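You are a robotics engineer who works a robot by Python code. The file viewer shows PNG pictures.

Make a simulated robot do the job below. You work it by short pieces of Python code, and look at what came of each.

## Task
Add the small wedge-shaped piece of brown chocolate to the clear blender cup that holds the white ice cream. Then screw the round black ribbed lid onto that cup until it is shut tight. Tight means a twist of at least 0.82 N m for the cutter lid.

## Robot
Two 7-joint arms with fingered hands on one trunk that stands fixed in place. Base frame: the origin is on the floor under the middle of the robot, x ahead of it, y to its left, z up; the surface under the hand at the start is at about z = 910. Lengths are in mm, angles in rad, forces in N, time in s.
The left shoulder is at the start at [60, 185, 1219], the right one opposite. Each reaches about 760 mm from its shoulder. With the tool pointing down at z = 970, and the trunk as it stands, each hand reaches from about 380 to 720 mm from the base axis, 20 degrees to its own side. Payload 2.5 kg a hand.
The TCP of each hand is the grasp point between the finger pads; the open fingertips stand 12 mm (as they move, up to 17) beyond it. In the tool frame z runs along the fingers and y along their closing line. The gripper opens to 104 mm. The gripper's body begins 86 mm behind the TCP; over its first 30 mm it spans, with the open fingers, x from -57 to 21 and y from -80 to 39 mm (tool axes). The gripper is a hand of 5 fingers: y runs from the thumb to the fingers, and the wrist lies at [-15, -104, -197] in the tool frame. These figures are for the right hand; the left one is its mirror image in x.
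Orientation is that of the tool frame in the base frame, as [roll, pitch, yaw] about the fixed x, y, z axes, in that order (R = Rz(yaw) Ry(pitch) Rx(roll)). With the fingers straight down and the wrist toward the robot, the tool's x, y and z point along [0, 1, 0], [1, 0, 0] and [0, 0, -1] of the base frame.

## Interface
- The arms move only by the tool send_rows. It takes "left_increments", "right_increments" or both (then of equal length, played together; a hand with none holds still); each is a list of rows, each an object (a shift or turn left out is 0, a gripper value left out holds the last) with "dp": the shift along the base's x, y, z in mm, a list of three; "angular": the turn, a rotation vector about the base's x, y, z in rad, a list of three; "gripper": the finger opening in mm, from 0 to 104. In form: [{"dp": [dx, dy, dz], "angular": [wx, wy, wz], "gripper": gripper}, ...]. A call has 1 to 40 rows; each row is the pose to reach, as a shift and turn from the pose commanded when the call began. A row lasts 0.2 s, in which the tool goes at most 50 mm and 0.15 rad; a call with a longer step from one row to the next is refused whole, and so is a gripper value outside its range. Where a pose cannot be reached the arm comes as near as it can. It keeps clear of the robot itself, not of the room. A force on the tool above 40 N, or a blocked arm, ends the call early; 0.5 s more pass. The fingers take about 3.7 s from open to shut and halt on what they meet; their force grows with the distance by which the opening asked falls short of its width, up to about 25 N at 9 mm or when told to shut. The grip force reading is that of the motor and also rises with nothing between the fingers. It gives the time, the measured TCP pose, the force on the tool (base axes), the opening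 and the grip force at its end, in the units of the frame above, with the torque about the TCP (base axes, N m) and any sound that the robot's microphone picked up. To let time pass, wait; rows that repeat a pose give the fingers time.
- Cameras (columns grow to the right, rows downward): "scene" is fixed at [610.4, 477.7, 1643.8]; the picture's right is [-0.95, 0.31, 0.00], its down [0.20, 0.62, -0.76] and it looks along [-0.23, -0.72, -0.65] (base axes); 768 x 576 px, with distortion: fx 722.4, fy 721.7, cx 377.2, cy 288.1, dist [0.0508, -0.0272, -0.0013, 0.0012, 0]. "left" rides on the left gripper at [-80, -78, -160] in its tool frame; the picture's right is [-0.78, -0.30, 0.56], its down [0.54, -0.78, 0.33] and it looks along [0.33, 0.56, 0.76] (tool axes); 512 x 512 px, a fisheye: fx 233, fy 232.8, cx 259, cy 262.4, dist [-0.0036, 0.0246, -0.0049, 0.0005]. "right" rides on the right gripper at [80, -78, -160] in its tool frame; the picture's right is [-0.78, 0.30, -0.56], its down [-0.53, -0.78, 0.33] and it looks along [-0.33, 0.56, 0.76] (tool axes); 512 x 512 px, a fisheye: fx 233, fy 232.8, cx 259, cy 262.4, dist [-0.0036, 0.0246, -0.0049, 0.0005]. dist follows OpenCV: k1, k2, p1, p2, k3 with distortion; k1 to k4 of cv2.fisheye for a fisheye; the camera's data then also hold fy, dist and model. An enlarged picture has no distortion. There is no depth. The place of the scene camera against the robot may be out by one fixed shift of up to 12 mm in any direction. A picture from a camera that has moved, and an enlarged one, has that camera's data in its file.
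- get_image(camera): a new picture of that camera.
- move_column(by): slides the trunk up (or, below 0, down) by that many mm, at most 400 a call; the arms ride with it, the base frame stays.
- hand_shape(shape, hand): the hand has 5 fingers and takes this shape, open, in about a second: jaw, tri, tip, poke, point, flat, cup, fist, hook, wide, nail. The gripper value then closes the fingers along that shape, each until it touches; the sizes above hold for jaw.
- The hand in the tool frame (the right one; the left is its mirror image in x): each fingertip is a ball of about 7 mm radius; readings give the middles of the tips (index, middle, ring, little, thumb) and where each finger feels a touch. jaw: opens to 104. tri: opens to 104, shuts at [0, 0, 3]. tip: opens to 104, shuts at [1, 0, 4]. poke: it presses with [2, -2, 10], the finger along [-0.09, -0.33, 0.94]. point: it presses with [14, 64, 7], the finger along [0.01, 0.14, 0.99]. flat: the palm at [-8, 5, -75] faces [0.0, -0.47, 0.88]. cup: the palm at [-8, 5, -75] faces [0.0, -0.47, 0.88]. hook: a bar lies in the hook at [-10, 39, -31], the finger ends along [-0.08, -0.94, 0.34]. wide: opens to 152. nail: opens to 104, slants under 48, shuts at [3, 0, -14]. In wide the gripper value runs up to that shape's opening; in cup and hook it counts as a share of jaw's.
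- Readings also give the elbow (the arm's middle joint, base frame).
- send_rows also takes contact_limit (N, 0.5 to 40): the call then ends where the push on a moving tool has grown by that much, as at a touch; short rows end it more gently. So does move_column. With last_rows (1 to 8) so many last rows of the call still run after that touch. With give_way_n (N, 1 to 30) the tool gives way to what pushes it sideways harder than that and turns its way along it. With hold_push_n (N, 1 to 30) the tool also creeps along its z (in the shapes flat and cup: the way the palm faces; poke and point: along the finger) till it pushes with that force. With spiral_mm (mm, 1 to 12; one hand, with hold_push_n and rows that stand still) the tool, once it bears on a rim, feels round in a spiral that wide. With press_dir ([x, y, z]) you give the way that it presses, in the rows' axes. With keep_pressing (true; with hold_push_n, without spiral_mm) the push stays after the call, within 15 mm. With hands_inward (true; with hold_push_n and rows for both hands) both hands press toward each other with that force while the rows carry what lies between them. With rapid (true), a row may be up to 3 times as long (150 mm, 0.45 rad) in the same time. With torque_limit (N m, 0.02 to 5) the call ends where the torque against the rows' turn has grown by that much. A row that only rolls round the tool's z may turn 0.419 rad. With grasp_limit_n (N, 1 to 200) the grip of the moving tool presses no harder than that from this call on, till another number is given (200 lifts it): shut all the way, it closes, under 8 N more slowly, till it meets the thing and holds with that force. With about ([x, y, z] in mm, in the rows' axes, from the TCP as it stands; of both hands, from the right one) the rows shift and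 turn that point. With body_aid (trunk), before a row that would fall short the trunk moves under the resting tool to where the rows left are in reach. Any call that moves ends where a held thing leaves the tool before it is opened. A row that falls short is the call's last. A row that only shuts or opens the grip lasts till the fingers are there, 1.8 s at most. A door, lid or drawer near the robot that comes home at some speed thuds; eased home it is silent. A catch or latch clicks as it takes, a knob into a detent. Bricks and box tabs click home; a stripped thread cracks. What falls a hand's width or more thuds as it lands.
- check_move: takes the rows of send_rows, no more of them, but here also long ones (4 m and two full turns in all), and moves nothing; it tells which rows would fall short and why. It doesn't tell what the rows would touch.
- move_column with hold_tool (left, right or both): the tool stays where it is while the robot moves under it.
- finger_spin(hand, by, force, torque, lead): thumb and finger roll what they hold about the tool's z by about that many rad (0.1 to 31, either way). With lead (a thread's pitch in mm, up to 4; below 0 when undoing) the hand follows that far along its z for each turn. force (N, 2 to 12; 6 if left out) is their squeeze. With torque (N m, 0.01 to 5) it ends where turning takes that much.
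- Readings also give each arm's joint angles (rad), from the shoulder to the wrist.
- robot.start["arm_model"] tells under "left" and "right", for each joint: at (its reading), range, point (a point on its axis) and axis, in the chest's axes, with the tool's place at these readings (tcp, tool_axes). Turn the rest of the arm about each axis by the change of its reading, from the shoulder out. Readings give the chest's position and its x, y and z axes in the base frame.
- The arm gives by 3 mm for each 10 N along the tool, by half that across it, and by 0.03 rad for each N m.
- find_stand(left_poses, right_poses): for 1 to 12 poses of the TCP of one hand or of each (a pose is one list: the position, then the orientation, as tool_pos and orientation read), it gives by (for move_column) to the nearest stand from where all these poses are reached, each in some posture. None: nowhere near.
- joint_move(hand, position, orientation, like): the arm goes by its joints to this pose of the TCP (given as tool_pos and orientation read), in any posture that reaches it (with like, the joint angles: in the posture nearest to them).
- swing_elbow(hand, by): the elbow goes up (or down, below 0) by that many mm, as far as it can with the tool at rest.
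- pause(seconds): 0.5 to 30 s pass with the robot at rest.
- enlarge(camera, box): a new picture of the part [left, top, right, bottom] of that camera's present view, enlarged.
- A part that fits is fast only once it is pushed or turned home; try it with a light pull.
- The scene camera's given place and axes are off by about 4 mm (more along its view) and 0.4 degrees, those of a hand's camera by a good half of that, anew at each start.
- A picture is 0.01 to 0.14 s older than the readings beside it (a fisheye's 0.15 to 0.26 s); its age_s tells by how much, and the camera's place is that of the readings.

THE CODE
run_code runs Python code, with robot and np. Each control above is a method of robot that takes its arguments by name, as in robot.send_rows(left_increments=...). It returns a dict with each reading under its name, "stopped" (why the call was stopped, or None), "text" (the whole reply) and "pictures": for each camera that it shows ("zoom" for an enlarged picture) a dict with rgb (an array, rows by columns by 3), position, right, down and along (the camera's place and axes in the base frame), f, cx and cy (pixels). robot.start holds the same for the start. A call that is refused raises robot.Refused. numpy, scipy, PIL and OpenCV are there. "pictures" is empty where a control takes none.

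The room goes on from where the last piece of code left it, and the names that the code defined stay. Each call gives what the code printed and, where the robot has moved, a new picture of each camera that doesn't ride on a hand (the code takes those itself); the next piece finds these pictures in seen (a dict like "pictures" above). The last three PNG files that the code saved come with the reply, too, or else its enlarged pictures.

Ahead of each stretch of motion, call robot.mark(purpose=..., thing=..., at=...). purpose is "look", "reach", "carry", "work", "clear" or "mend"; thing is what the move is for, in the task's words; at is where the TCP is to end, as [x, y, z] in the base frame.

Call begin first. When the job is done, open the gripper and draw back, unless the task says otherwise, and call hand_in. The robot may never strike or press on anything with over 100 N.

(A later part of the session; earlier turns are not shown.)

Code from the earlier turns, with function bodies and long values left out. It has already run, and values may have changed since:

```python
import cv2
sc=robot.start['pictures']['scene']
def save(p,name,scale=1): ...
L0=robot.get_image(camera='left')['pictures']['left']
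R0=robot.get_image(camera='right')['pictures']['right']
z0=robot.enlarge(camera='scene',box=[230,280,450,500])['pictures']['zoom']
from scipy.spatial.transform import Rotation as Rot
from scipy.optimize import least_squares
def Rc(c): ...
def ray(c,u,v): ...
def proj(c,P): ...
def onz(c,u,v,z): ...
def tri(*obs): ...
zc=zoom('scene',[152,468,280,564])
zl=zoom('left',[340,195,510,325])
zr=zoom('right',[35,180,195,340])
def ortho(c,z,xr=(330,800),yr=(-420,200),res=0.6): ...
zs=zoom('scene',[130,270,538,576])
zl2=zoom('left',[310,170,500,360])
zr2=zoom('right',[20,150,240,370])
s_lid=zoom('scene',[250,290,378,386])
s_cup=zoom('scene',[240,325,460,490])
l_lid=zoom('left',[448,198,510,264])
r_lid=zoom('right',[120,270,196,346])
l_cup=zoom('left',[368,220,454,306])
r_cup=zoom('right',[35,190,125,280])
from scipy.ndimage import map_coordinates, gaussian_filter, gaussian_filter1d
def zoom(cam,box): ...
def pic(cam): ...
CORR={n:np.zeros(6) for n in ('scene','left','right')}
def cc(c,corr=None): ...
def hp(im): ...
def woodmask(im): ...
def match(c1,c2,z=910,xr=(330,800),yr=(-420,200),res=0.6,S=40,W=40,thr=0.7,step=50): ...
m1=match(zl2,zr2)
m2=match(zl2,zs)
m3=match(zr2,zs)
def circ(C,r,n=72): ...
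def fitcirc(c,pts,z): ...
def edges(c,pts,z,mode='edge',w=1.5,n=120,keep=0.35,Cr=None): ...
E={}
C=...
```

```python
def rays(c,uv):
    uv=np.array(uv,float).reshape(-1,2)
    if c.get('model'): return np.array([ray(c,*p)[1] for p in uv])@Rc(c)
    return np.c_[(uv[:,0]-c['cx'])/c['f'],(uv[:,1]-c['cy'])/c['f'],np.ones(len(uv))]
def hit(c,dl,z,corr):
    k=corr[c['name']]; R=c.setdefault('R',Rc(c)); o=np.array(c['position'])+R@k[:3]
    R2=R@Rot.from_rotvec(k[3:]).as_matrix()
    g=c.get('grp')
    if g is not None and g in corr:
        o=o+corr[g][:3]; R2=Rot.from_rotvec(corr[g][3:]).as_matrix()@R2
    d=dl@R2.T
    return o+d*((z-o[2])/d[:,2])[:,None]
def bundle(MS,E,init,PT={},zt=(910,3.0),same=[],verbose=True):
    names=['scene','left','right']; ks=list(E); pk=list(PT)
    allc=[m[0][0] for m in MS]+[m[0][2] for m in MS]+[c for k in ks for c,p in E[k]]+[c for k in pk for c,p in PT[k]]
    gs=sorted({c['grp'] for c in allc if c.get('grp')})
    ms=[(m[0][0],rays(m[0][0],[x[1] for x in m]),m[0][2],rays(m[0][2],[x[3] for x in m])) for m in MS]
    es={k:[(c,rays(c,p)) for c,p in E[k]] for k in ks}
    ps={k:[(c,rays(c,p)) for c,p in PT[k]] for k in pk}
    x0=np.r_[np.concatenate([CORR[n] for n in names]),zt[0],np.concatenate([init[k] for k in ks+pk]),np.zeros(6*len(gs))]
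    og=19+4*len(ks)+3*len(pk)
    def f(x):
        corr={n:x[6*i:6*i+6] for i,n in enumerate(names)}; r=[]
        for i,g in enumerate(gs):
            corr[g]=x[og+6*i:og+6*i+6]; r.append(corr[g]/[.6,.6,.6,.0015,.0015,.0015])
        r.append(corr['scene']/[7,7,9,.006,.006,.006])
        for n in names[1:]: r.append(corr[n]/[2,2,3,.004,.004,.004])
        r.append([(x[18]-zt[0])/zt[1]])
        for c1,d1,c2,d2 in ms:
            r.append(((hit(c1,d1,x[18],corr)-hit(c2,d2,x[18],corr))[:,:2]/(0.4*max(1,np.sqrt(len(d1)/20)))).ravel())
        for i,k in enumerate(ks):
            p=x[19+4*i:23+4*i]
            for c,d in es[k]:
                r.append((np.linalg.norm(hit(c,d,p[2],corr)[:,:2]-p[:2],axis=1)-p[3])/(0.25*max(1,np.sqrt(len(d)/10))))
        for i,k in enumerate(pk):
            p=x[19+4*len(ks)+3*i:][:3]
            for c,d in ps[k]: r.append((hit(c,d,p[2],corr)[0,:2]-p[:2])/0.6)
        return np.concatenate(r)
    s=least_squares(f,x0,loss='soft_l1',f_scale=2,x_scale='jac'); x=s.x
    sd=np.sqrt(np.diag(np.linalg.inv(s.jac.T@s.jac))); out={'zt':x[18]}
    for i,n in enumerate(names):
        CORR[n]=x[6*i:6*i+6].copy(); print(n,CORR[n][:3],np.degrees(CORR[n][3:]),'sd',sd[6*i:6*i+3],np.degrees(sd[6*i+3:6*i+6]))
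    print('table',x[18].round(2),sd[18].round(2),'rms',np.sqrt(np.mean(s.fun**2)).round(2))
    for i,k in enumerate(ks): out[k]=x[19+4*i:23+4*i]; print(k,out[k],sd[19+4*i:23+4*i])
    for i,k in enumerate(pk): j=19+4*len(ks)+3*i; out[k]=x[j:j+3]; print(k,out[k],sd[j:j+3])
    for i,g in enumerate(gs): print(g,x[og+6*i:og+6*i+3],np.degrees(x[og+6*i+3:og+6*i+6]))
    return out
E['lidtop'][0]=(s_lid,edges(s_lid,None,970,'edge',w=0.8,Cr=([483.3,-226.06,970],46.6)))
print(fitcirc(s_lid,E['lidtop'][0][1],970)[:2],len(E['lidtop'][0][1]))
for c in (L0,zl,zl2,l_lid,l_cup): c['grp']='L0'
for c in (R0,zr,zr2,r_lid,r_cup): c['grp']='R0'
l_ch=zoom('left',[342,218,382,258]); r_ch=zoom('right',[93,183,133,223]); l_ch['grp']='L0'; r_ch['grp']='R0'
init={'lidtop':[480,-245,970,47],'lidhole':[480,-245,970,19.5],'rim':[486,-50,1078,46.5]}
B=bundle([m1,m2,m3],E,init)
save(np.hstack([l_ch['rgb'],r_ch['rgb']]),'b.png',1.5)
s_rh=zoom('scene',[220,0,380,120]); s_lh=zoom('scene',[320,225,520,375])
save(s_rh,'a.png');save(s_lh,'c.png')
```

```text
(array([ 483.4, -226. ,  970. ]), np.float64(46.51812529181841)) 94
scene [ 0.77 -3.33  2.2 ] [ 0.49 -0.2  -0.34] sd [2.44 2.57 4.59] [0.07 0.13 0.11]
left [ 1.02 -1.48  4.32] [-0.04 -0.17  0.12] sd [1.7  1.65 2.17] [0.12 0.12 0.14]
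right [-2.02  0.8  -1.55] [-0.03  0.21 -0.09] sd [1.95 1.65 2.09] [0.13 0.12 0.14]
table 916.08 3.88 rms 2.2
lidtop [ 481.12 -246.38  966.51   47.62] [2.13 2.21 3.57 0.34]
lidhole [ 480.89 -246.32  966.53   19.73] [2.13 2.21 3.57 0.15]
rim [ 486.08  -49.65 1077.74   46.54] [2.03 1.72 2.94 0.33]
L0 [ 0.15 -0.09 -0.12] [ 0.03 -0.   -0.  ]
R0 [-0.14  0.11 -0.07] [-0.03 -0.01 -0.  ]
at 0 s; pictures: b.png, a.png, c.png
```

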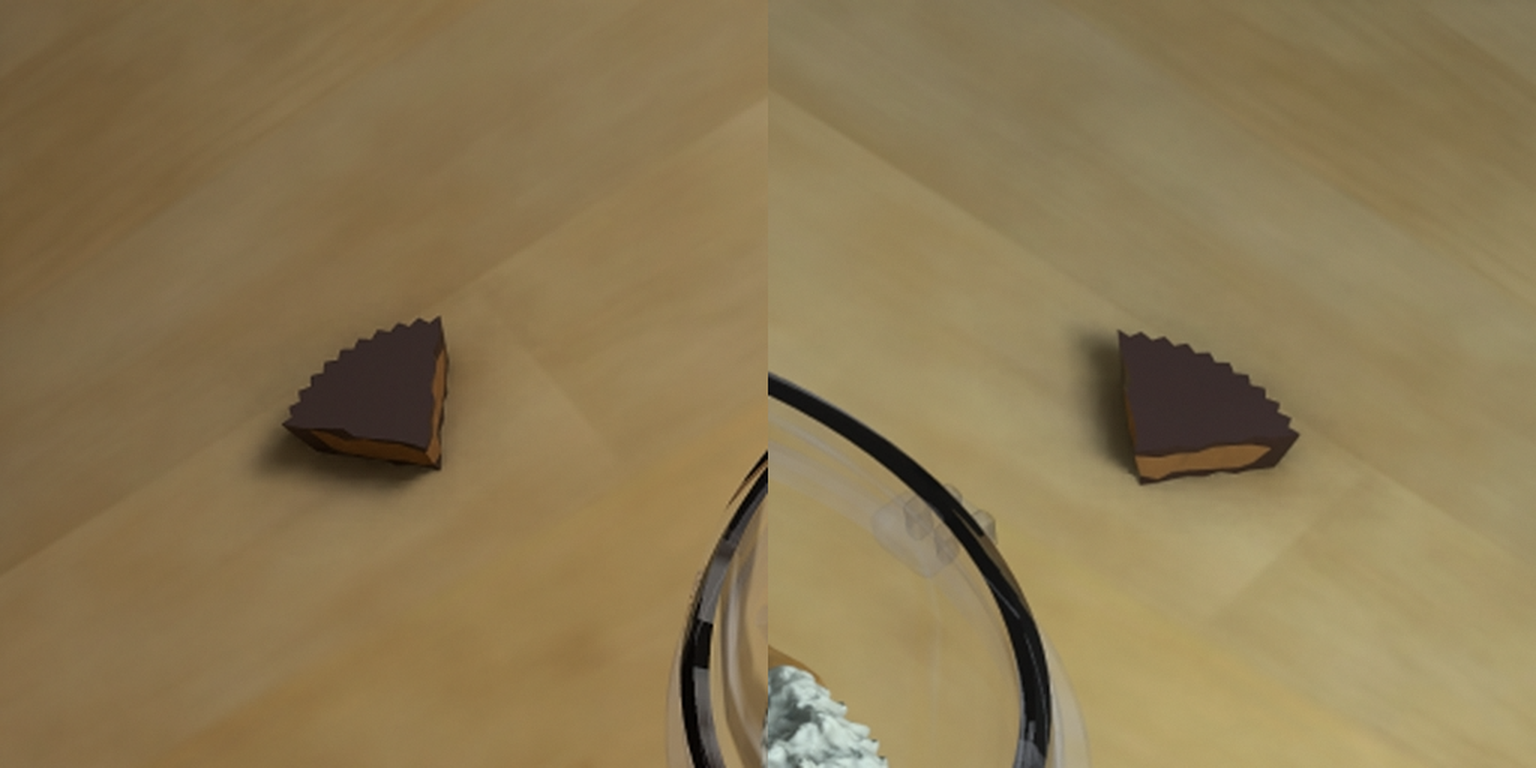

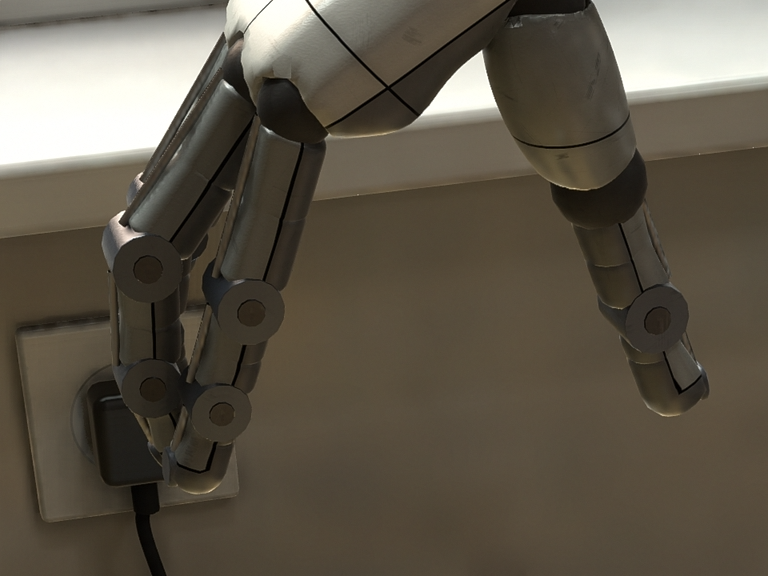

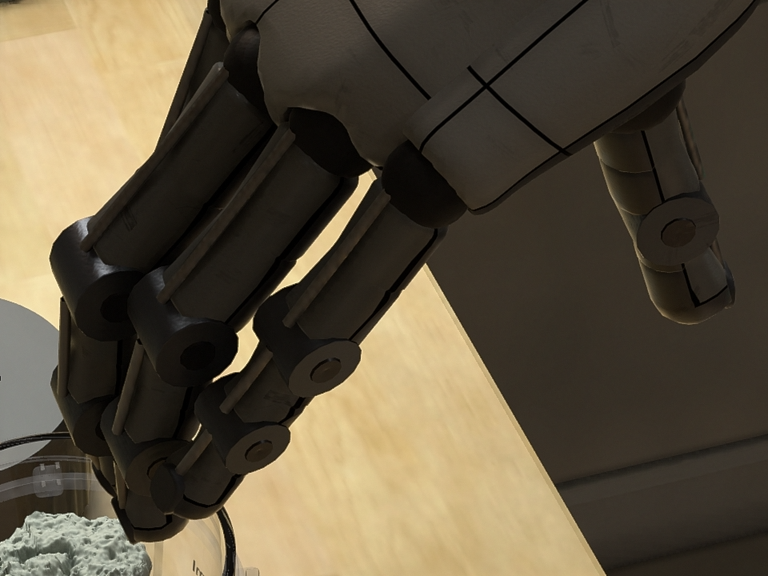

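```python
def clean(m,z,th=1.2):
    a=hit(m[0][0],rays(m[0][0],[x[1] for x in m]),z,CORR); b=hit(m[0][2],rays(m[0][2],[x[3] for x in m]),z,CORR)
    d=(a-b)[:,:2]; e=np.linalg.norm(d-np.median(d,0),axis=1); print(len(m),(e<th).sum(),np.median(d,0),np.median(e).round(2))
    return [x for x,k in zip(m,e) if k<th]
m1,m2,m3=[clean(m,B['zt']) for m in (m1,m2,m3)]
PT={'cL':[(zc,(365,353)),(l_ch,(283/1.5,424/1.5)),(r_ch,((1118-768)/1.5,330/1.5))],
    'cR':[(zc,(332,211)),(l_ch,(440/1.5,316/1.5)),(r_ch,((1299-768)/1.5,433/1.5))],
    'apex':[(zc,(456,250)),(l_ch,(428/1.5,446/1.5)),(r_ch,((1136-768)/1.5,452/1.5))],
    'apexb':[(zc,(462,280)),(l_ch,(440/1.5,470/1.5)),(r_ch,((1142-768)/1.5,486/1.5))]}
B=bundle([m1,m2,m3],E,init,PT)
st=robot.start
def Rof(o): return Rot.from_euler('xyz',o).as_matrix()
def tips(s,h): return np.array(s[h+'_tool_pos'])+np.array(s[h+'_fingertips'])@Rof(s[h+'_orientation']).T
def draw(c,P,im=None,col=(255,0,0),r=2,corr=True):
    im=c['rgb'].copy() if im is None else im
    for u,v in proj(cc(c) if corr else c,P):
        if abs(u)<5000 and abs(v)<5000: cv2.circle(im,(int(round(u)),int(round(v))),r,col,-1)
    return im
a=draw(s_rh,tips(st,'right')); a=draw(s_rh,tips(st,'right'),a,(0,255,0),corr=False)
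b=draw(s_lh,tips(st,'left')); b=draw(s_lh,tips(st,'left'),b,(0,255,0),corr=False)
save(np.hstack([a,b]),'a.png')
C=B['rim']; im=s_cup['rgb'].copy()
for z,r,col in [(C[2],48,(255,0,0)),(C[2]-20,52,(0,255,0)),(C[2]-60,44,(0,0,255)),(C[2]-100,41,(255,0,255)),(B['zt']+10,36,(0,255,255))]:
    im=draw(s_cup,circ([C[0],C[1],z],r),im,col,1)
C=B['lidtop']; im2=s_lid['rgb'].copy()
for z,r,col in [(C[2],47.6,(255,0,0)),(C[2]-10,51,(0,255,0)),(C[2]-22,53,(0,0,255)),(B['zt'],53,(0,255,255))]:
    im2=draw(s_lid,circ([C[0],C[1],z],r),im2,col,1)
save(np.hstack([im,im2]),'b.png')
```

```text
81 81 [-0.15 -0.47] 0.25
22 20 [-0.04 -0.2 ] 0.3
30 28 [-0.    0.14] 0.48
Traceback (most recent call last):
  File "code7", line 11, in <module>
    B=bundle([m1,m2,m3],E,init,PT)
  File "code6", line 21, in bundle
    x0=np.r_[np.concatenate([CORR[n] for n in names]),zt[0],np.concatenate([init[k] for k in ks+pk]),np.zeros(6*len(gs))]
                                                                            ~~~~^^^
KeyError: 'cL'
at 0 s; pictures: none, as the robot has not moved
```

```python
for k in PT: init[k]=[640,-15,925]
B=bundle([m1,m2,m3],E,init,PT)
st=robot.start
def Rof(o): return Rot.from_euler('xyz',o).as_matrix()
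def tips(s,h): return np.array(s[h+'_tool_pos'])+np.array(s[h+'_fingertips'])@Rof(s[h+'_orientation']).T
def draw(c,P,im=None,col=(255,0,0),r=2,corr=True):
    im=c['rgb'].copy() if im is None else im
    for u,v in proj(cc(c) if corr else c,P):
        if abs(u)<5000 and abs(v)<5000: cv2.circle(im,(int(round(u)),int(round(v))),r,col,-1)
    return im
a=draw(s_rh,tips(st,'right')); a=draw(s_rh,tips(st,'right'),a,(0,255,0),corr=False)
b=draw(s_lh,tips(st,'left')); b=draw(s_lh,tips(st,'left'),b,(0,255,0),corr=False)
save(np.hstack([a,b]),'a.png')
C=B['rim']; im=s_cup['rgb'].copy()
for z,r,col in [(C[2],48,(255,0,0)),(C[2]-20,52,(0,255,0)),(C[2]-60,44,(0,0,255)),(C[2]-100,41,(255,0,255)),(B['zt']+10,36,(0,255,255))]:
    im=draw(s_cup,circ([C[0],C[1],z],r),im,col,1)
C=B['lidtop']; im2=s_lid['rgb'].copy()
for z,r,col in [(C[2],47.6,(255,0,0)),(C[2]-10,51,(0,255,0)),(C[2]-22,53,(0,0,255)),(B['zt'],53,(0,255,255))]:
    im2=draw(s_lid,circ([C[0],C[1],z],r),im2,col,1)
save(np.hstack([im,im2]),'b.png')
```

```text
scene [ 0.11 -2.02 -2.68] [ 0.5  -0.14 -0.41] sd [2.43 2.23 4.01] [0.07 0.13 0.11]
left [ 0.19 -1.23  3.97] [-0.09 -0.12  0.16] sd [1.66 1.59 2.04] [0.13 0.12 0.14]
right [-0.87  1.28 -1.99] [-0.11  0.18 -0.12] sd [1.76 1.65 2.  ] [0.13 0.12 0.14]
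table 912.05 2.86 rms 0.33
lidtop [ 480.92 -247.97  963.18   48.  ] [2.03 1.98 2.64 0.27]
lidhole [ 480.68 -247.92  963.21   19.89] [2.03 1.98 2.64 0.12]
rim [ 486.14  -49.64 1075.39   46.9 ] [1.92 1.64 2.21 0.26]
cL [647.15  -0.66 921.94] [2.44 1.9  2.91]
cR [649.   -32.93 921.94] [2.45 1.88 2.91]
apex [627.83 -17.58 921.74] [2.38 1.86 2.91]
apexb [627.93 -18.13 910.6 ] [2.38 1.87 2.96]
L0 [ 0.15 -0.03 -0.08] [ 0.03  0.01 -0.  ]
R0 [-0.15  0.03 -0.02] [-0.03  0.   -0.  ]
at 0 s; pictures: a.png, b.png
```

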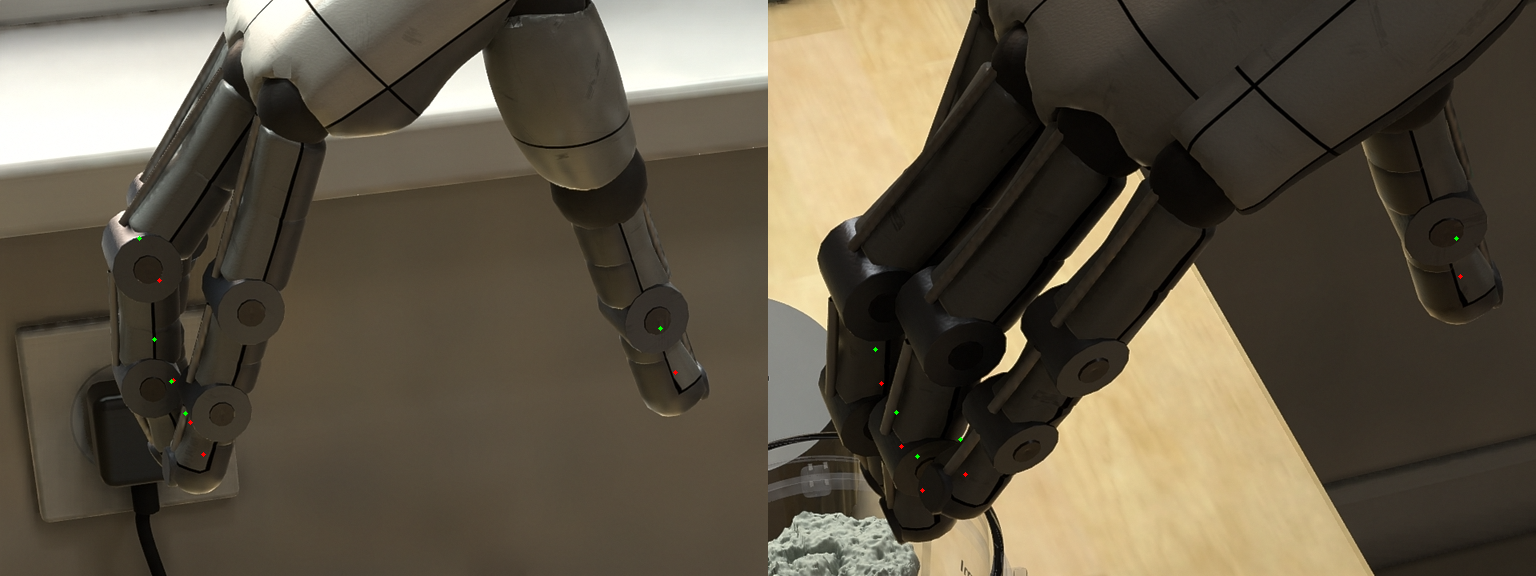

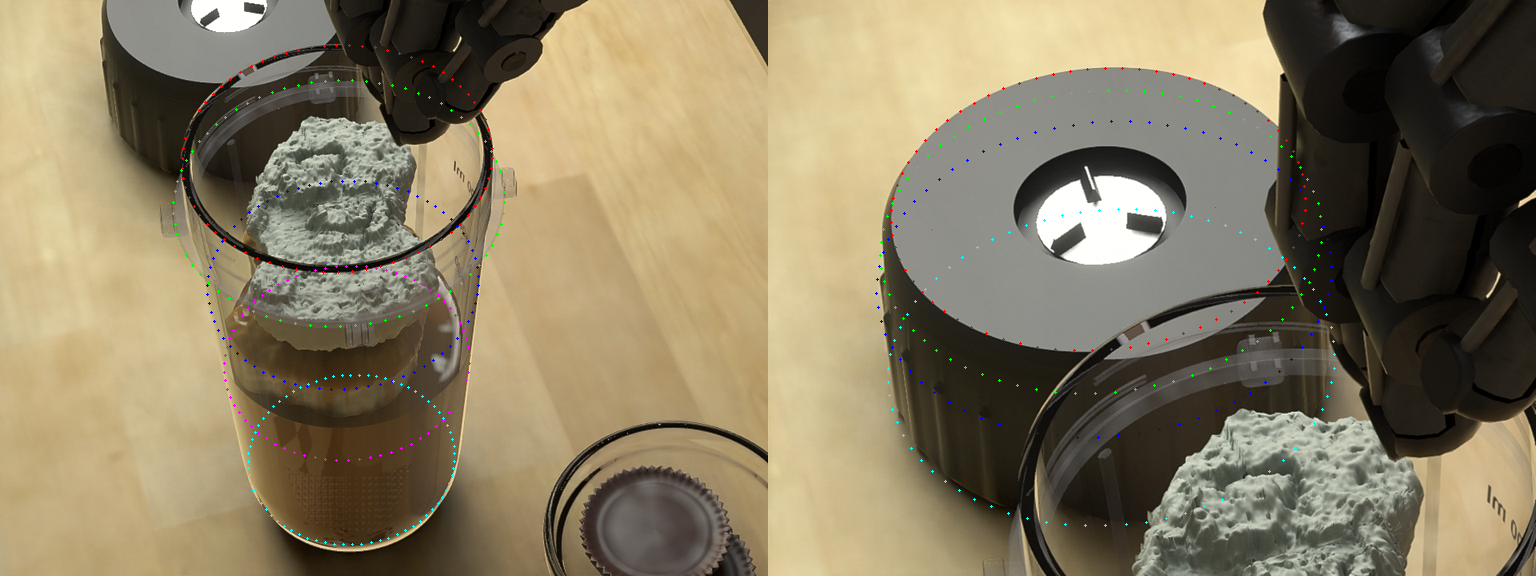

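```python
B=bundle([m1,m2,m3],E,init,PT,zt=(910,1.0))
def Rdown(a): # tool y heading a (deg) from +x, fingers down
    a=np.radians(a); y=np.array([np.cos(a),np.sin(a),0]); z=np.array([0,0,-1.]); return np.c_[np.cross(y,z),y,z]
def Rside(a,t=0): # left hand, fingers heading a, tilted down t, index up
    a=np.radians(a);t=np.radians(t); z=np.array([np.cos(a)*np.cos(t),np.sin(a)*np.cos(t),-np.sin(t)]); y=np.array([-np.sin(a),np.cos(a),0]); return np.c_[np.cross(y,z),y,z]
CMD={h:(np.array(st[h+'_tool_pos'],float),Rof(st[h+'_orientation'])) for h in ('left','right')}
def rows(h,poses,base=None):
    p0,R0_=base or CMD[h]; out=[]
    for q in poses:
        r={'dp':[float(v) for v in np.array(q[0])-p0],'angular':[float(v) for v in Rot.from_matrix(q[1]@R0_.T).as_rotvec()]}
        if len(q)>2 and q[2] is not None: r['gripper']=float(q[2])
        out.append(r)
    return out
def chk(h,poses):
    r=robot.check_move(**{h+'_increments':rows(h,poses)}); print(r['text']); return r
r=chk('left',[([620,10,1100],Rdown(-37)),([642,-18,980],Rdown(-37)),([642,-18,922],Rdown(-37)),([630,-18,1110],Rdown(-37)),([486,-50,1120],Rdown(-37)),([486,-50,1065],Rdown(-37))])
print(r.keys())
chk('right',[([481,-248,1050],Rdown(30)),([481,-248,940],Rdown(30)),([481,-248,1130],Rdown(30)),([486,-50,1130],Rdown(30)),([486,-50,1090],Rdown(30))]+[([486,-50,1090],Rdown(a)) for a in range(45,181,15)])
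chk('right',[([481,-248,1130],Rdown(30)),([486,-50,1130],Rdown(30)),([486,-50,1090],Rdown(30))]+[([486,-50,1090],Rdown(a)) for a in range(15,-121,-15)])
for k,pts in {'bowlA':[(l,) for l in []]}.items(): pass
for nm,ptsS,ptsL in [('candy',[(280,530),(322,493),(363,530),(322,570)],[(338,287),(358,267),(378,287),(358,307)]),('cups',[(396,478),(435,445),(475,480),(435,512)],[(377,338),(399,316),(421,336),(398,360)])]:
    for z in (940,950,960): print(nm,z,fitcirc(cc(sc),ptsS,z)[:2],fitcirc(cc(L0),ptsL,z)[:2])
for nm,(u,v) in {'bowl3':(249,390),'bowl4':(286,366),'barspoon':(333,409),'scale':(215,370),'shaker':(258,320)}.items(): print(nm,onz(cc(L0),u,v,920))
print('edge',onz(cc(sc),594,575,910),onz(cc(sc),440,310,910))
```

```text
scene [-0.13 -1.14 -4.1 ] [ 0.5  -0.14 -0.41] sd [2.4  1.8  3.41] [0.07 0.13 0.11]
left [ 0.12 -1.08  4.37] [-0.09 -0.12  0.16] sd [1.66 1.55 1.97] [0.13 0.12 0.14]
right [-0.74  1.49 -1.61] [-0.11  0.18 -0.12] sd [1.74 1.64 1.91] [0.13 0.12 0.14]
table 910.27 1.0 rms 0.33
lidtop [ 481.33 -248.46  961.55   48.14] [1.95 1.83 0.97 0.18]
lidhole [ 481.09 -248.41  961.58   19.94] [1.94 1.83 0.97 0.09]
rim [ 486.56  -49.58 1074.07   47.03] [1.82 1.64 0.97 0.18]
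cL [648.01  -0.47 920.19] [2.08 1.88 1.24]
cR [649.86 -32.83 920.18] [2.07 1.87 1.24]
apex [628.64 -17.44 919.99] [2.05 1.85 1.24]
apexb [628.74 -17.99 908.82] [2.05 1.86 1.26]
L0 [ 0.15 -0.01 -0.08] [ 0.03  0.01 -0.  ]
R0 [-0.15  0.   -0.03] [-0.03  0.   -0.  ]
every row is in reach
left fingertips at the last pose, as now bent (base frame): [[529.0, -89.0, 1062.0], [540.0, -76.0, 1061.0], [551.0, -63.0, 1065.0], [558.0, -50.0, 1084.0], [439.0, -14.0, 1063.0]]
dict_keys(['stopped', 'text', 'every row is in reach', 'left fingertips at the last pose, as now bent (base frame)', 'pictures'])
right hand would fall short: row 1, 2, 3, 7, 8, 9, 10, 11, 12, 13, 14, 15 (row 1: joint 7 at its end (1 is at the shoulder); short by 25.0 mm and 0.052 rad; no clear posture reaches the last pose from here; it does with the tool turned by [0.0, -0.524, 0.0] rad about the base axes; with body_aid the robot looks for a place from which the rows are in reach)
right fingertips at the last pose, as now bent (base frame): [[429.0, -55.0, 1086.0], [428.0, -38.0, 1085.0], [428.0, -21.0, 1089.0], [430.0, -6.0, 1108.0], [546.0, -49.0, 1087.0]]
right hand would fall short: row 1 (row 1: joint 7 at its end (1 is at the shoulder); short by 21.0 mm and 0.087 rad; the last pose is in reach with the trunk moved by 50.0 mm; with body_aid the robot looks for a place from which the rows are in reach)
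right fingertips at the last pose, as now bent (base frame): [[463.0, -102.0, 1086.0], [448.0, -95.0, 1085.0], [433.0, -86.0, 1089.0], [421.0, -77.0, 1108.0], [516.0, 2.0, 1087.0]]
candy 940 (array([535.44,  52.01, 940.  ]), np.float64(45.41358132276894)) (array([538.71,  55.67, 940.  ]), np.float64(46.02075835403496))
candy 950 (array([536.52,  58.06, 950.  ]), np.float64(44.77154622004496)) (array([535.53,  55.22, 950.  ]), np.float64(45.10974614076278))
candy 960 (array([537.59,  64.11, 960.  ]), np.float64(44.12951111732174)) (array([532.35,  54.77, 960.  ]), np.float64(44.19873392749328))
cups 940 (array([393.48,  26.31, 940.  ]), np.float64(45.57331745868774)) (array([395.54,  30.43, 940.  ]), np.float64(45.56742654472591))
cups 950 (array([396.56,  32.72, 950.  ]), np.float64(44.92902408424486)) (array([395.2 ,  30.48, 950.  ]), np.float64(44.66538834295856))
cups 960 (array([399.64,  39.13, 960.  ]), np.float64(44.28473070980438)) (array([394.85,  30.53, 960.  ]), np.float64(43.76335014119436))
bowl3 [431.74 427.6  920.  ]
bowl4 [455.6  297.84 920.  ]
barspoon [315.44 225.74 920.  ]
scale [523.61 530.18 920.  ]
shaker [603.   330.39 920.  ]
edge [267.36 172.33 910.  ] [ 268.15 -272.2   910.  ]
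at 0 s; pictures: scene
```

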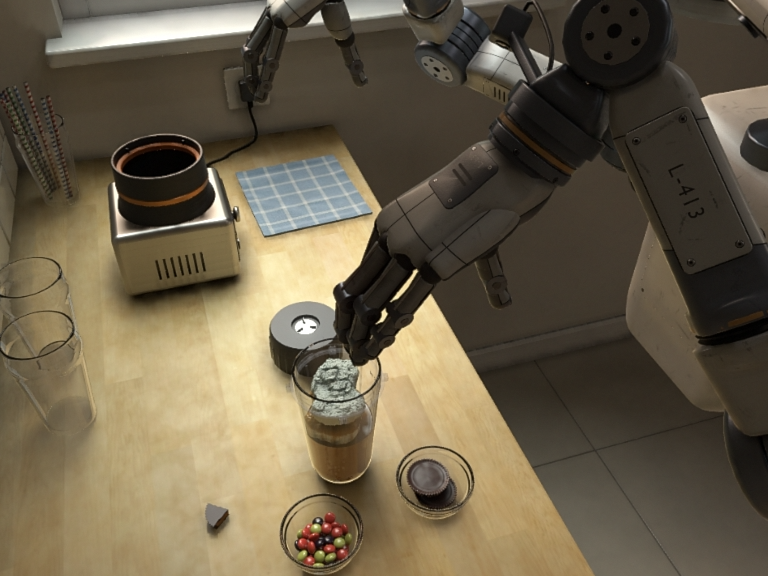

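```python
AM=st['arm_model']
def rotm(a,t):
    K=np.array([[0,-a[2],a[1]],[a[2],0,-a[0]],[-a[1],a[0],0]]); return np.eye(3)+np.sin(t)*K+(1-np.cos(t))*K@K
AX={h:[np.array(a)/np.linalg.norm(a) for a in AM[h]['axis']] for h in AM if h in('left','right')}
def fk(h,q,cz=1218.6,full=False):
    m=AM[h]; R=np.eye(3); t=np.array([-0.5,0.6,cz]); pts=[];axs=[]
    for i in range(7):
        p=np.array(m['point'][i]); pts.append(R@p+t); axs.append(R@AX[h][i]); Ri=rotm(AX[h][i],q[i]-m['at'][i])
        t=R@(p-Ri@p)+t; R=R@Ri
    P=R@np.array(m['tcp'])+t; Rt=R@np.array(m['tool_axes']).T
    return (P,Rt,np.array(pts),np.array(axs)) if full else (P,Rt)
def ik(h,P,R,q0,cz=1218.6,it=60,center=0.3):
    rg=np.array(AM[h]['range']); q=np.clip(np.array(q0,float),rg[:,0],rg[:,1]); mid=rg.mean(1); hw=(rg[:,1]-rg[:,0])/2
    for k in range(it):
        p,r,pts,axs=fk(h,q,cz,True)
        e=np.r_[(np.array(P)-p)/300,Rot.from_matrix(R@r.T).as_rotvec()]
        J=np.vstack([np.cross(axs,p-pts).T/300,axs.T])
        Ji=J.T@np.linalg.inv(J@J.T+1e-3*np.eye(6))
        dq=Ji@e
        if k<it-8: dq=dq-(np.eye(7)-np.linalg.pinv(J)@J)@(center*((q-mid)/hw)**7)
        dq*=min(1,0.3/max(np.abs(dq).max(),1e-9)); q=np.clip(q+dq,rg[:,0],rg[:,1])
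    p,r,pts,_=fk(h,q,cz,True)
    return q,np.linalg.norm(p-P)+300*Rot.from_matrix(R@r.T).magnitude(),(hw-np.abs(q-mid)).min(),pts
qR=np.array(st['right_joint angles']); qL=np.array(st['left_joint angles'])
for cz in (1218.6,1320,1420):
  for nm,q0 in (('cur',qR),('alt',np.array([1.3,0.9,-0.75,1.5,1.2,-1.5,0.6]))):
    print(cz,nm)
    qq=ik('right',[486,-50,1090],Rdown(0),q0,cz)[0]
    res={}
    for seq in (range(0,181,20),range(-20,-101,-20)):
        q=qq
        for a in seq:
            q,e,m,pts=ik('right',[486,-50,1090],Rdown(a),q,cz,40); res[a]=(q,e,m,pts[3])
    for a in sorted(res):
        q,e,m,el=res[a]
        if e<3: print('  ',a,q,round(m,2),el.round())
```

```text
1218.6 cur
   -100 [ 2.   -0.16 -2.16  0.87 -1.18  1.95 -0.6 ] 0.06 [ 305. -126. 1317.]
   -80 [ 2.07 -0.05 -2.11  1.17 -1.31  1.8  -0.75] 0.21 [ 300. -154. 1339.]
   -60 [ 2.1   0.08 -2.04  1.43 -1.48  1.68 -0.92] 0.33 [ 297. -188. 1348.]
   -40 [ 2.09  0.23 -1.96  1.63 -1.67  1.57 -1.13] 0.43 [ 296. -228. 1344.]
   -20 [ 2.02  0.39 -1.85  1.78 -1.83  1.47 -1.41] 0.53 [ 293. -270. 1324.]
   0 [ 1.93  0.55 -1.74  1.85 -1.91  1.34 -1.77] 0.66 [ 287. -308. 1299.]
   20 [ 1.87  0.66 -1.68  1.85 -1.84  1.16 -2.2 ] 0.66 [ 277. -333. 1282.]
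   40 [ 1.79  0.71 -1.61  1.77 -1.64  1.04 -2.72] 0.28 [ 272. -345. 1266.]
1218.6 alt
   -100 [ 1.99 -0.15 -2.16  0.87  1.96 -1.95  2.54] 0.06 [ 305. -126. 1317.]
   -80 [ 2.07 -0.05 -2.1   1.17  1.83 -1.8   2.39] 0.2 [ 300. -155. 1338.]
   -60 [ 2.09  0.09 -2.03  1.42  1.65 -1.69  2.22] 0.32 [ 298. -189. 1346.]
   -40 [ 2.06  0.24 -1.93  1.63  1.45 -1.6   2.01] 0.41 [ 298. -230. 1339.]
   -20 [ 1.97  0.41 -1.8   1.78  1.28 -1.52  1.72] 0.49 [ 297. -273. 1314.]
   0 [ 1.85  0.55 -1.65  1.85  1.19 -1.4   1.34] 0.6 [ 291. -309. 1283.]
   20 [ 1.76  0.66 -1.55  1.85  1.25 -1.24  0.91] 0.66 [ 281. -334. 1261.]
   40 [ 1.66  0.71 -1.44  1.77  1.43 -1.14  0.41] 0.74 [ 277. -344. 1241.]
   60 [ 1.58  0.68 -1.33  1.62  1.66 -1.17 -0.12] 0.84 [ 281. -340. 1225.]
   80 [ 1.52  0.59 -1.23  1.41  1.83 -1.33 -0.59] 0.68 [ 294. -320. 1213.]
   100 [ 1.54  0.47 -1.24  1.16  1.98 -1.52 -1.02] 0.49 [ 309. -289. 1218.]
   120 [ 1.63  0.31 -1.36  0.85  2.12 -1.72 -1.44] 0.28 [ 322. -247. 1237.]
   140 [ 1.69  0.06 -1.5   0.42  2.16 -1.98 -1.9 ] 0.03 [ 328. -180. 1252.]
1320 cur
   -100 [ 1.74 -0.13 -2.09  0.91 -1.38  1.85 -0.47] 0.16 [ 323. -133. 1355.]
   -80 [ 1.8  -0.03 -2.07  1.2  -1.53  1.73 -0.61] 0.27 [ 324. -160. 1372.]
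   -60 [ 1.83  0.09 -2.03  1.45 -1.72  1.63 -0.78] 0.37 [ 323. -191. 1380.]
   -40 [ 1.81  0.23 -1.98  1.66 -1.92  1.54 -0.99] 0.47 [ 321. -228. 1376.]
   -20 [ 1.75  0.39 -1.91  1.8  -2.11  1.42 -1.28] 0.58 [ 313. -269. 1361.]
   0 [ 1.68  0.54 -1.82  1.88 -2.2   1.26 -1.64] 0.63 [ 300. -307. 1341.]
   20 [ 1.64  0.66 -1.77  1.88 -2.14  1.03 -2.07] 0.64 [ 285. -333. 1331.]
   40 [ 1.69  0.7  -1.85  1.79 -1.85  0.78 -2.6 ] 0.41 [ 278. -343. 1341.]
1320 alt
   -100 [ 1.74 -0.13 -2.09  0.91  1.76 -1.85  2.67] 0.16 [ 323. -133. 1356.]
   -80 [ 1.79 -0.02 -2.05  1.2   1.6  -1.74  2.53] 0.26 [ 324. -161. 1370.]
   -60 [ 1.79  0.1  -1.99  1.45  1.38 -1.67  2.36] 0.34 [ 325. -194. 1372.]
   -40 [ 1.74  0.25 -1.89  1.65  1.15 -1.61  2.12] 0.4 [ 323. -234. 1359.]
   -20 [ 1.61  0.42 -1.73  1.8   0.93 -1.54  1.79] 0.46 [ 314. -277. 1326.]
   0 [ 1.47  0.56 -1.57  1.88  0.84 -1.4   1.38] 0.61 [ 297. -312. 1295.]
   20 [ 1.42  0.67 -1.5   1.88  0.93 -1.17  0.96] 0.64 [ 282. -336. 1287.]
   40 [ 1.37  0.72 -1.43  1.79  1.17 -1.01  0.44] 0.72 [ 273. -347. 1280.]
   60 [ 1.33  0.7  -1.35  1.64  1.48 -1.   -0.15] 0.87 [ 274. -343. 1272.]
   80 [ 1.29  0.61 -1.25  1.44  1.71 -1.17 -0.68] 0.84 [ 284. -323. 1261.]
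   100 [ 1.31  0.48 -1.21  1.19  1.84 -1.39 -1.11] 0.61 [ 301. -292. 1262.]
   120 [ 1.4   0.32 -1.32  0.89  1.97 -1.6  -1.53] 0.41 [ 319. -251. 1280.]
   140 [ 1.48  0.1  -1.47  0.5   2.03 -1.82 -1.97] 0.19 [ 329. -190. 1298.]
1420 cur
   -100 [ 1.43 -0.17 -1.97  0.72 -1.69  1.79 -0.49] 0.22 [ 319. -121. 1374.]
   -80 [ 1.49 -0.05 -2.01  1.06 -1.8   1.69 -0.59] 0.32 [ 327. -153. 1390.]
   -60 [ 1.52  0.07 -2.01  1.33 -1.97  1.59 -0.73] 0.42 [ 329. -185. 1398.]
   -40 [ 1.53  0.2  -2.01  1.54 -2.16  1.48 -0.93] 0.53 [ 327. -219. 1400.]
   -20 [ 1.51  0.34 -1.99  1.69 -2.34  1.33 -1.19] 0.52 [ 319. -257. 1396.]
   0 [ 1.45  0.49 -1.91  1.76 -2.46  1.14 -1.53] 0.4 [ 304. -295. 1384.]
   20 [ 1.38  0.61 -1.81  1.76 -2.42  0.9  -1.98] 0.44 [ 287. -323. 1371.]
   40 [ 1.5   0.63 -1.97  1.68 -2.11  0.58 -2.46] 0.54 [ 288. -328. 1397.]
1420 alt
   -100 [ 1.4  -0.16 -1.9   0.72  1.37 -1.82  2.65] 0.19 [ 318. -124. 1368.]
   -80 [ 1.43 -0.02 -1.9   1.06  1.23 -1.75  2.53] 0.26 [ 325. -159. 1376.]
   -60 [ 1.4   0.11 -1.84  1.33  1.   -1.71  2.35] 0.3 [ 325. -195. 1370.]
   -40 [ 1.28  0.26 -1.68  1.54  0.72 -1.67  2.04] 0.33 [ 314. -235. 1342.]
   -20 [ 1.08  0.4  -1.45  1.69  0.47 -1.58  1.62] 0.43 [ 287. -271. 1302.]
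   0 [ 1.01  0.51 -1.36  1.76  0.47 -1.36  1.26] 0.65 [ 269. -300. 1294.]
   20 [ 1.03  0.61 -1.36  1.76  0.64 -1.09  0.88] 0.75 [ 260. -324. 1304.]
   40 [ 1.06  0.66 -1.36  1.68  0.94 -0.89  0.38] 0.84 [ 258. -335. 1314.]
   60 [ 1.08  0.64 -1.34  1.52  1.34 -0.85 -0.26] 0.99 [ 263. -331. 1318.]
   80 [ 1.07  0.55 -1.24  1.31  1.61 -1.04 -0.83] 0.95 [ 273. -309. 1311.]
   100 [ 1.1   0.41 -1.18  1.04  1.73 -1.29 -1.29] 0.72 [ 291. -274. 1312.]
   120 [ 1.2   0.22 -1.25  0.69  1.8  -1.52 -1.72] 0.49 [ 311. -226. 1329.]
at 0 s; pictures: none, as the robot has not moved
```

```python
ims=[]
for c in (l_cup,r_cup,s_cup):
    ims.append(np.hstack([ortho(cc(c),z,(430,545),(-107,8),0.33) for z in (1020,1035,1050,1060)]))
save(np.vstack(ims),'a.png')
# plane sweep
zsw=np.arange(985,1075,1.5); S=[]
for z in zsw:
    G=[]
    for c in (l_cup,r_cup,s_cup):
        g=ortho(cc(c),z,(440,535),(-97,-2),0.5).astype(np.float32).mean(2); g=gaussian_filter(g,1); g=g-gaussian_filter(g,6); G.append(g/np.sqrt(gaussian_filter(g*g,6)+4))
    S.append(gaussian_filter(G[0]*G[1]+G[0]*G[2],6))
S=np.array(S); H=zsw[S.argmax(0)]; H[S.max(0)<0.9]=0
np.set_printoptions(linewidth=200)
print('y',(-2-0.5*np.arange(190))[10::16]); 
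for i in range(10,190,16): print(535-0.5*i,H[i,10::16].astype(int))
for a in (-50,-65,-80,-95):
    q=ik('left',[486,-50,1100],Rdown(-37),qL)[0]
    from scipy.spatial.transform import Slerp
    sl=Slerp([0,1],Rot.from_matrix([Rdown(-37),Rside(a,12)]))
    for s in np.linspace(0,1,8): q,e,m,pts=ik('left',[486,-50,1100-85*s],sl(s).as_matrix(),q,it=30)
    print(a,q,round(e,1),round(m,2),pts[3].round(),pts[5].round())
```

```text
y [ -7. -15. -23. -31. -39. -47. -55. -63. -71. -79. -87. -95.]
530.0 [   0    0    0 1073 1073 1073 1073 1073 1073    0    0    0]
522.0 [0 0 0 0 0 0 0 0 0 0 0 0]
514.0 [1073 1073    0    0 1043    0    0    0    0    0 1073    0]
506.0 [1073    0 1048 1048    0    0 1045 1049    0    0    0 1073]
498.0 [1013    0    0    0 1036    0    0    0 1051 1048    0 1073]
490.0 [   0    0 1048 1048 1048 1049 1049 1051 1049 1046    0 1073]
482.0 [   0 1049    0 1048 1048 1049    0 1048 1046 1048    0 1073]
474.0 [1073    0    0    0 1049 1048 1049 1049 1048    0    0    0]
466.0 [1073 1045 1012    0    0    0    0 1048 1048    0    0    0]
458.0 [   0 1073 1012    0    0    0    0 1045    0    0 1073    0]
450.0 [0 0 0 0 0 0 0 0 0 0 0 0]
442.0 [   0    0 1073 1073 1072 1073    0    0    0    0    0    0]
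-50 [ 0.05  0.05 -0.65  1.99 -0.63 -0.75  2.08] 0.0 0.45 [ 90. 186. 950.] [ 280.   33. 1041.]
-65 [ 0.17  0.27 -0.63  1.99 -0.12 -0.61  1.87] 0.0 0.52 [120. 245. 962.] [ 309.   84. 1041.]
-80 [ 0.4   0.52 -0.77  1.88  0.41 -0.39  1.69] 0.0 0.63 [ 167.  308. 1002.] [ 349.  125. 1041.]
-95 [ 0.67  0.64 -0.98  1.68  1.66 -0.27  0.66] 0.0 0.84 [ 209.  333. 1047.] [ 399.  154. 1041.]
at 0 s; pictures: a.png
```

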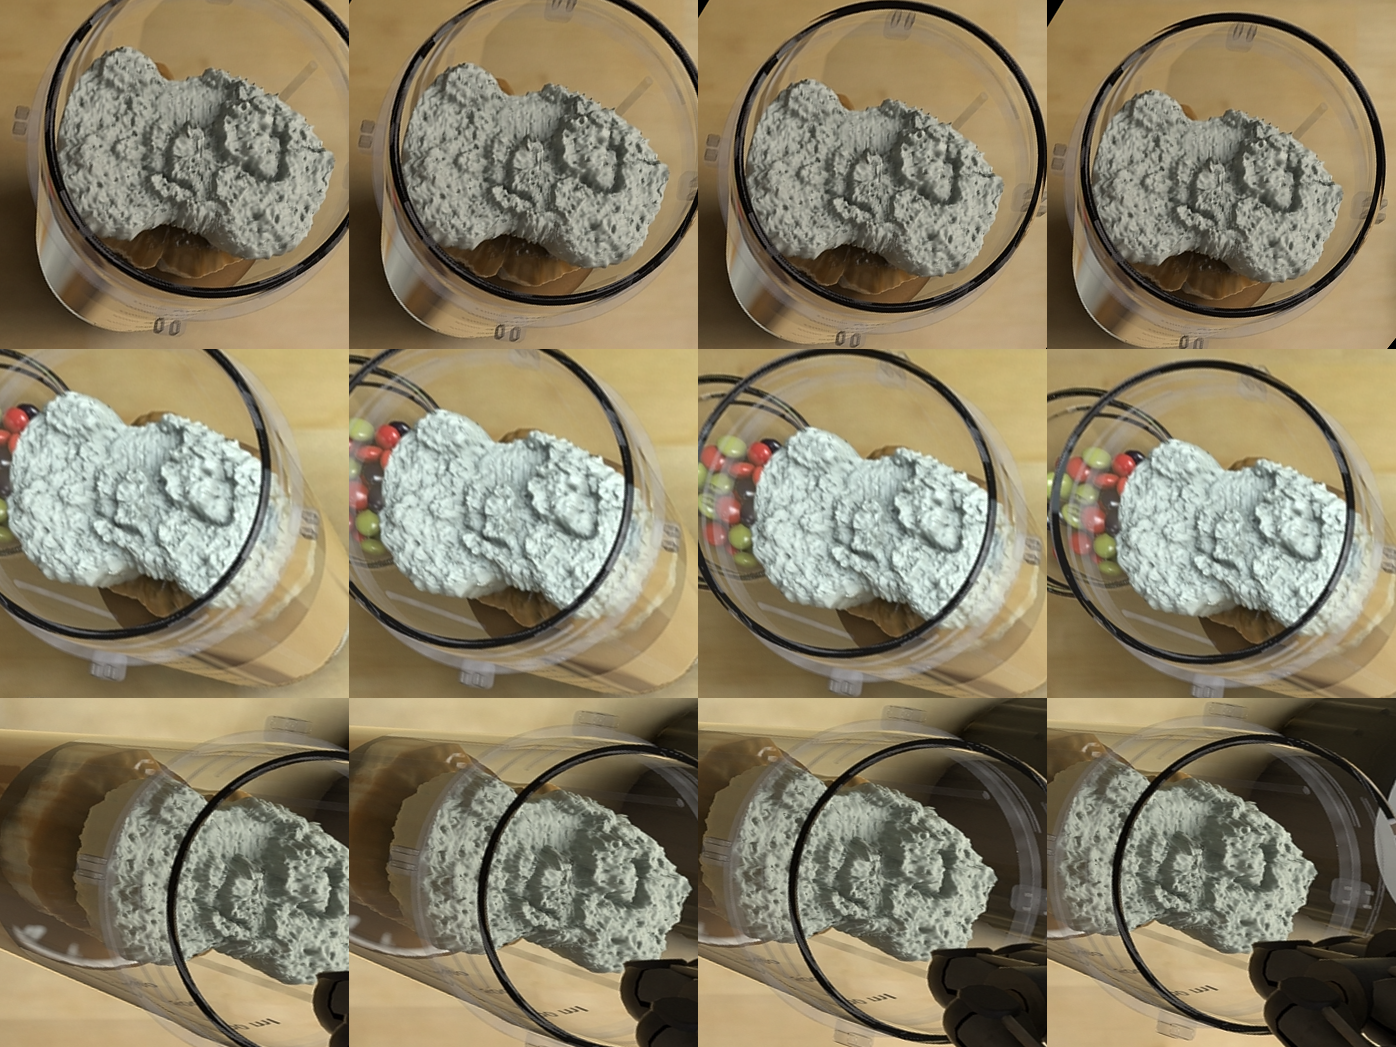

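```python
s_cam=zoom('scene',[440,0,640,150])
P=np.array(L0['position']); Rl=Rc(L0)
im=draw(s_cam,[P],r=4); im=draw(s_cam,[P+20*Rl[:,0],P-20*Rl[:,0]],im,(0,255,0),3); im=draw(s_cam,[P+20*Rl[:,1],P-20*Rl[:,1]],im,(0,0,255),3); im=draw(s_cam,[P-20*Rl[:,2],P-40*Rl[:,2]],im,(255,255,0),3)
save((255*(im/255.)**0.6).astype(np.uint8),'a.png')
CUP=B['rim'][:3].copy()
def Rg(a,r,p): return Rdown(a)@rotm([1,0,0],np.radians(-p))@rotm([0,1,0],np.radians(-r))
def dcup(P):
    d=np.hypot(*(P[:2]-CUP[:2])); return min(np.hypot(max(d-48,0),max(P[2]-1075,0)),np.hypot(max(d-57,0),max(P[2]-1057,0)))
T=np.array([644,-17,921.])
for a in (-20,-25,-30,-35):
  for r in (15,20,25,30):
    for p in (0,5):
        R=Rg(a,r,p); w=T+R@[15,-104.4,-197.3]; cm=T+R@[-80,-78,-160]; cb=cm-R@np.array([.33,.56,.76])*20
        d=w-[59.5,185.6,1218.6]
        print(a,r,p,w.round(),'reach',np.linalg.norm(d).round(),np.linalg.norm(d+[0,0,60]).round(),np.hypot(*d[:2]).round(),'cam',round(dcup(cm)),round(dcup(cb)))
```

```text
-20 15 0 [ 568.   80. 1108.] reach 531.0 522.0 520.0 cam 35 42
-20 15 5 [ 553.   86. 1098.] reach 518.0 508.0 504.0 cam 22 30
-20 20 0 [ 574.   95. 1101.] reach 535.0 525.0 522.0 cam 46 51
-20 20 5 [ 559.  101. 1091.] reach 523.0 512.0 507.0 cam 34 39
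-20 25 0 [ 579.  110. 1093.] reach 540.0 529.0 525.0 cam 57 61
-20 25 5 [ 565.  115. 1084.] reach 528.0 516.0 511.0 cam 46 50
-20 30 0 [ 584.  124. 1084.] reach 545.0 533.0 528.0 cam 68 73
-20 30 5 [ 571.  128. 1075.] reach 535.0 522.0 515.0 cam 59 63
-25 15 0 [ 577.   87. 1108.] reach 539.0 529.0 527.0 cam 37 44
-25 15 5 [ 563.   93. 1098.] reach 526.0 515.0 512.0 cam 26 32
-25 20 0 [ 584.  101. 1101.] reach 544.0 534.0 531.0 cam 49 54
-25 20 5 [ 570.  108. 1091.] reach 532.0 521.0 516.0 cam 39 44
-25 25 0 [ 590.  115. 1093.] reach 550.0 539.0 536.0 cam 62 66
-25 25 5 [ 577.  121. 1084.] reach 539.0 527.0 522.0 cam 53 57
-25 30 0 [ 597.  128. 1084.] reach 557.0 545.0 540.0 cam 74 79
-25 30 5 [ 584.  134. 1075.] reach 546.0 534.0 527.0 cam 66 71
-30 15 0 [ 586.   92. 1108.] reach 546.0 538.0 535.0 cam 41 46
-30 15 5 [ 573.  100. 1098.] reach 534.0 524.0 520.0 cam 31 37
-30 20 0 [ 594.  106. 1101.] reach 553.0 544.0 541.0 cam 54 59
-30 20 5 [ 581.  114. 1091.] reach 542.0 531.0 527.0 cam 46 50
-30 25 0 [ 602.  119. 1093.] reach 561.0 550.0 547.0 cam 67 72
-30 25 5 [ 589.  127. 1084.] reach 550.0 538.0 533.0 cam 60 64
-30 30 0 [ 609.  132. 1084.] reach 569.0 557.0 553.0 cam 80 86
-30 30 5 [ 597.  139. 1075.] reach 559.0 546.0 540.0 cam 73 79
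-35 15 0 [ 596.   97. 1108.] reach 555.0 546.0 544.0 cam 45 50
-35 15 5 [ 583.  106. 1098.] reach 543.0 533.0 530.0 cam 38 42
-35 20 0 [ 605.  110. 1101.] reach 563.0 554.0 551.0 cam 59 64
-35 20 5 [ 593.  118. 1091.] reach 552.0 542.0 537.0 cam 53 57
-35 25 0 [ 614.  122. 1093.] reach 572.0 562.0 558.0 cam 73 78
-35 25 5 [ 602.  131. 1084.] reach 562.0 551.0 545.0 cam 67 73
-35 30 0 [ 623.  134. 1084.] reach 581.0 570.0 565.0 cam 86 93
-35 30 5 [ 611.  142. 1075.] reach 572.0 560.0 553.0 cam 80 88
at 0 s; pictures: a.png
```

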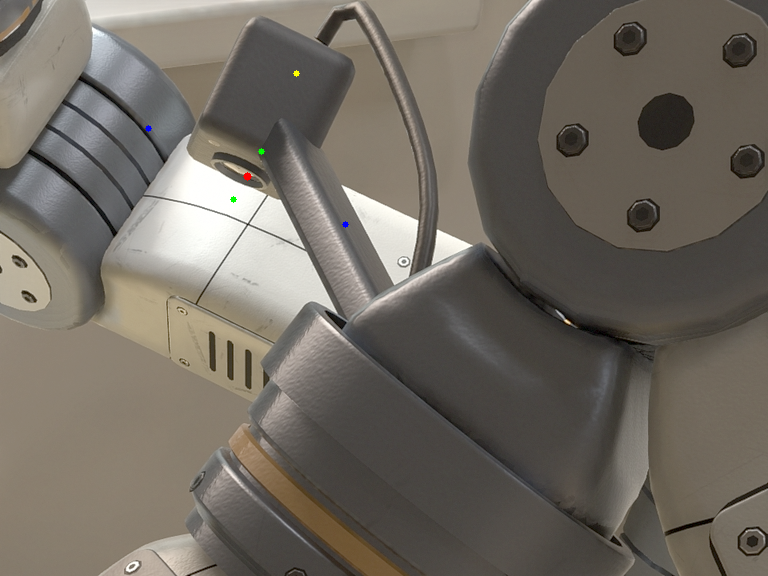

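```python
for q4 in (0.035,0.1,0.2,0.3,0.4,0.5):
    q=qL.copy(); q[3]=q4; pts=fk('left',q,full=True)[2]; print(q4,np.linalg.norm(pts[5]-pts[1]).round(1))
for a,r,p,dx in [(-28,17,5,0),(-30,17,5,0),(-30,17,5,5),(-30,17,5,10),(-35,15,5,0),(-35,20,5,0)]:
    R=Rg(a,r,p); print(a,r,p,dx)
    chk('left',[([600,20,1080],R),(T+[dx,0,50],R),(T+[dx,0,0],R)])
```

```text
0.035 530.6
0.1 531.3
0.2 531.3
0.3 530.0
0.4 527.4
0.5 523.4
-28 17 5 0
every row is in reach
left fingertips at the last pose, as now bent (base frame): [[692.0, -50.0, 925.0], [701.0, -36.0, 919.0], [710.0, -21.0, 918.0], [716.0, -2.0, 931.0], [592.0, 10.0, 914.0]]
-30 17 5 0
left hand would fall short: row 3 (row 3: the arm is stretched; short by 20.0 mm and 0.0 rad; the last pose is in reach with the trunk moved by -50.0 mm; with body_aid the robot looks for a place from which the rows are in reach)
left fingertips at the last pose, as now bent (base frame): [[691.0, -51.0, 925.0], [700.0, -38.0, 919.0], [710.0, -24.0, 918.0], [716.0, -4.0, 931.0], [593.0, 12.0, 914.0]]
-30 17 5 5
left hand would fall short: row 3 (row 3: the arm is stretched; short by 49.0 mm and 0.0 rad; the last pose is in reach with the trunk moved by -50.0 mm; with body_aid the robot looks for a place from which the rows are in reach)
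left fingertips at the last pose, as now bent (base frame): [[696.0, -51.0, 925.0], [705.0, -38.0, 919.0], [715.0, -24.0, 918.0], [721.0, -4.0, 931.0], [598.0, 12.0, 914.0]]
-30 17 5 10
left hand would fall short: row 2, 3 (row 2: the arm is stretched; short by 10.0 mm and 0.0 rad; the last pose is in reach with the trunk moved by -100.0 mm; with body_aid the robot looks for a place from which the rows are in reach)
left fingertips at the last pose, as now bent (base frame): [[701.0, -51.0, 925.0], [710.0, -38.0, 919.0], [720.0, -24.0, 918.0], [726.0, -4.0, 931.0], [603.0, 12.0, 914.0]]
-35 15 5 0
left hand would fall short: row 2, 3 (row 2: the arm is stretched; short by 4.0 mm and 0.0 rad; the last pose is in reach with the trunk moved by -100.0 mm; with body_aid the robot looks for a place from which the rows are in reach)
left fingertips at the last pose, as now bent (base frame): [[688.0, -55.0, 924.0], [698.0, -43.0, 919.0], [709.0, -29.0, 919.0], [717.0, -11.0, 933.0], [596.0, 17.0, 914.0]]
-35 20 5 0
left hand would fall short: row 2, 3 (row 2: the arm is stretched; short by 21.0 mm and 0.0 rad; no clear posture reaches the last pose from here; it does with the tool turned by [0.087, -0.489, 0.157] rad about the base axes; with body_aid the robot looks for a place from which the rows are in reach)
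left fingertips at the last pose, as now bent (base frame): [[688.0, -55.0, 925.0], [698.0, -43.0, 918.0], [709.0, -30.0, 916.0], [717.0, -11.0, 929.0], [596.0, 16.0, 914.0]]
at 0 s; pictures: scene
```

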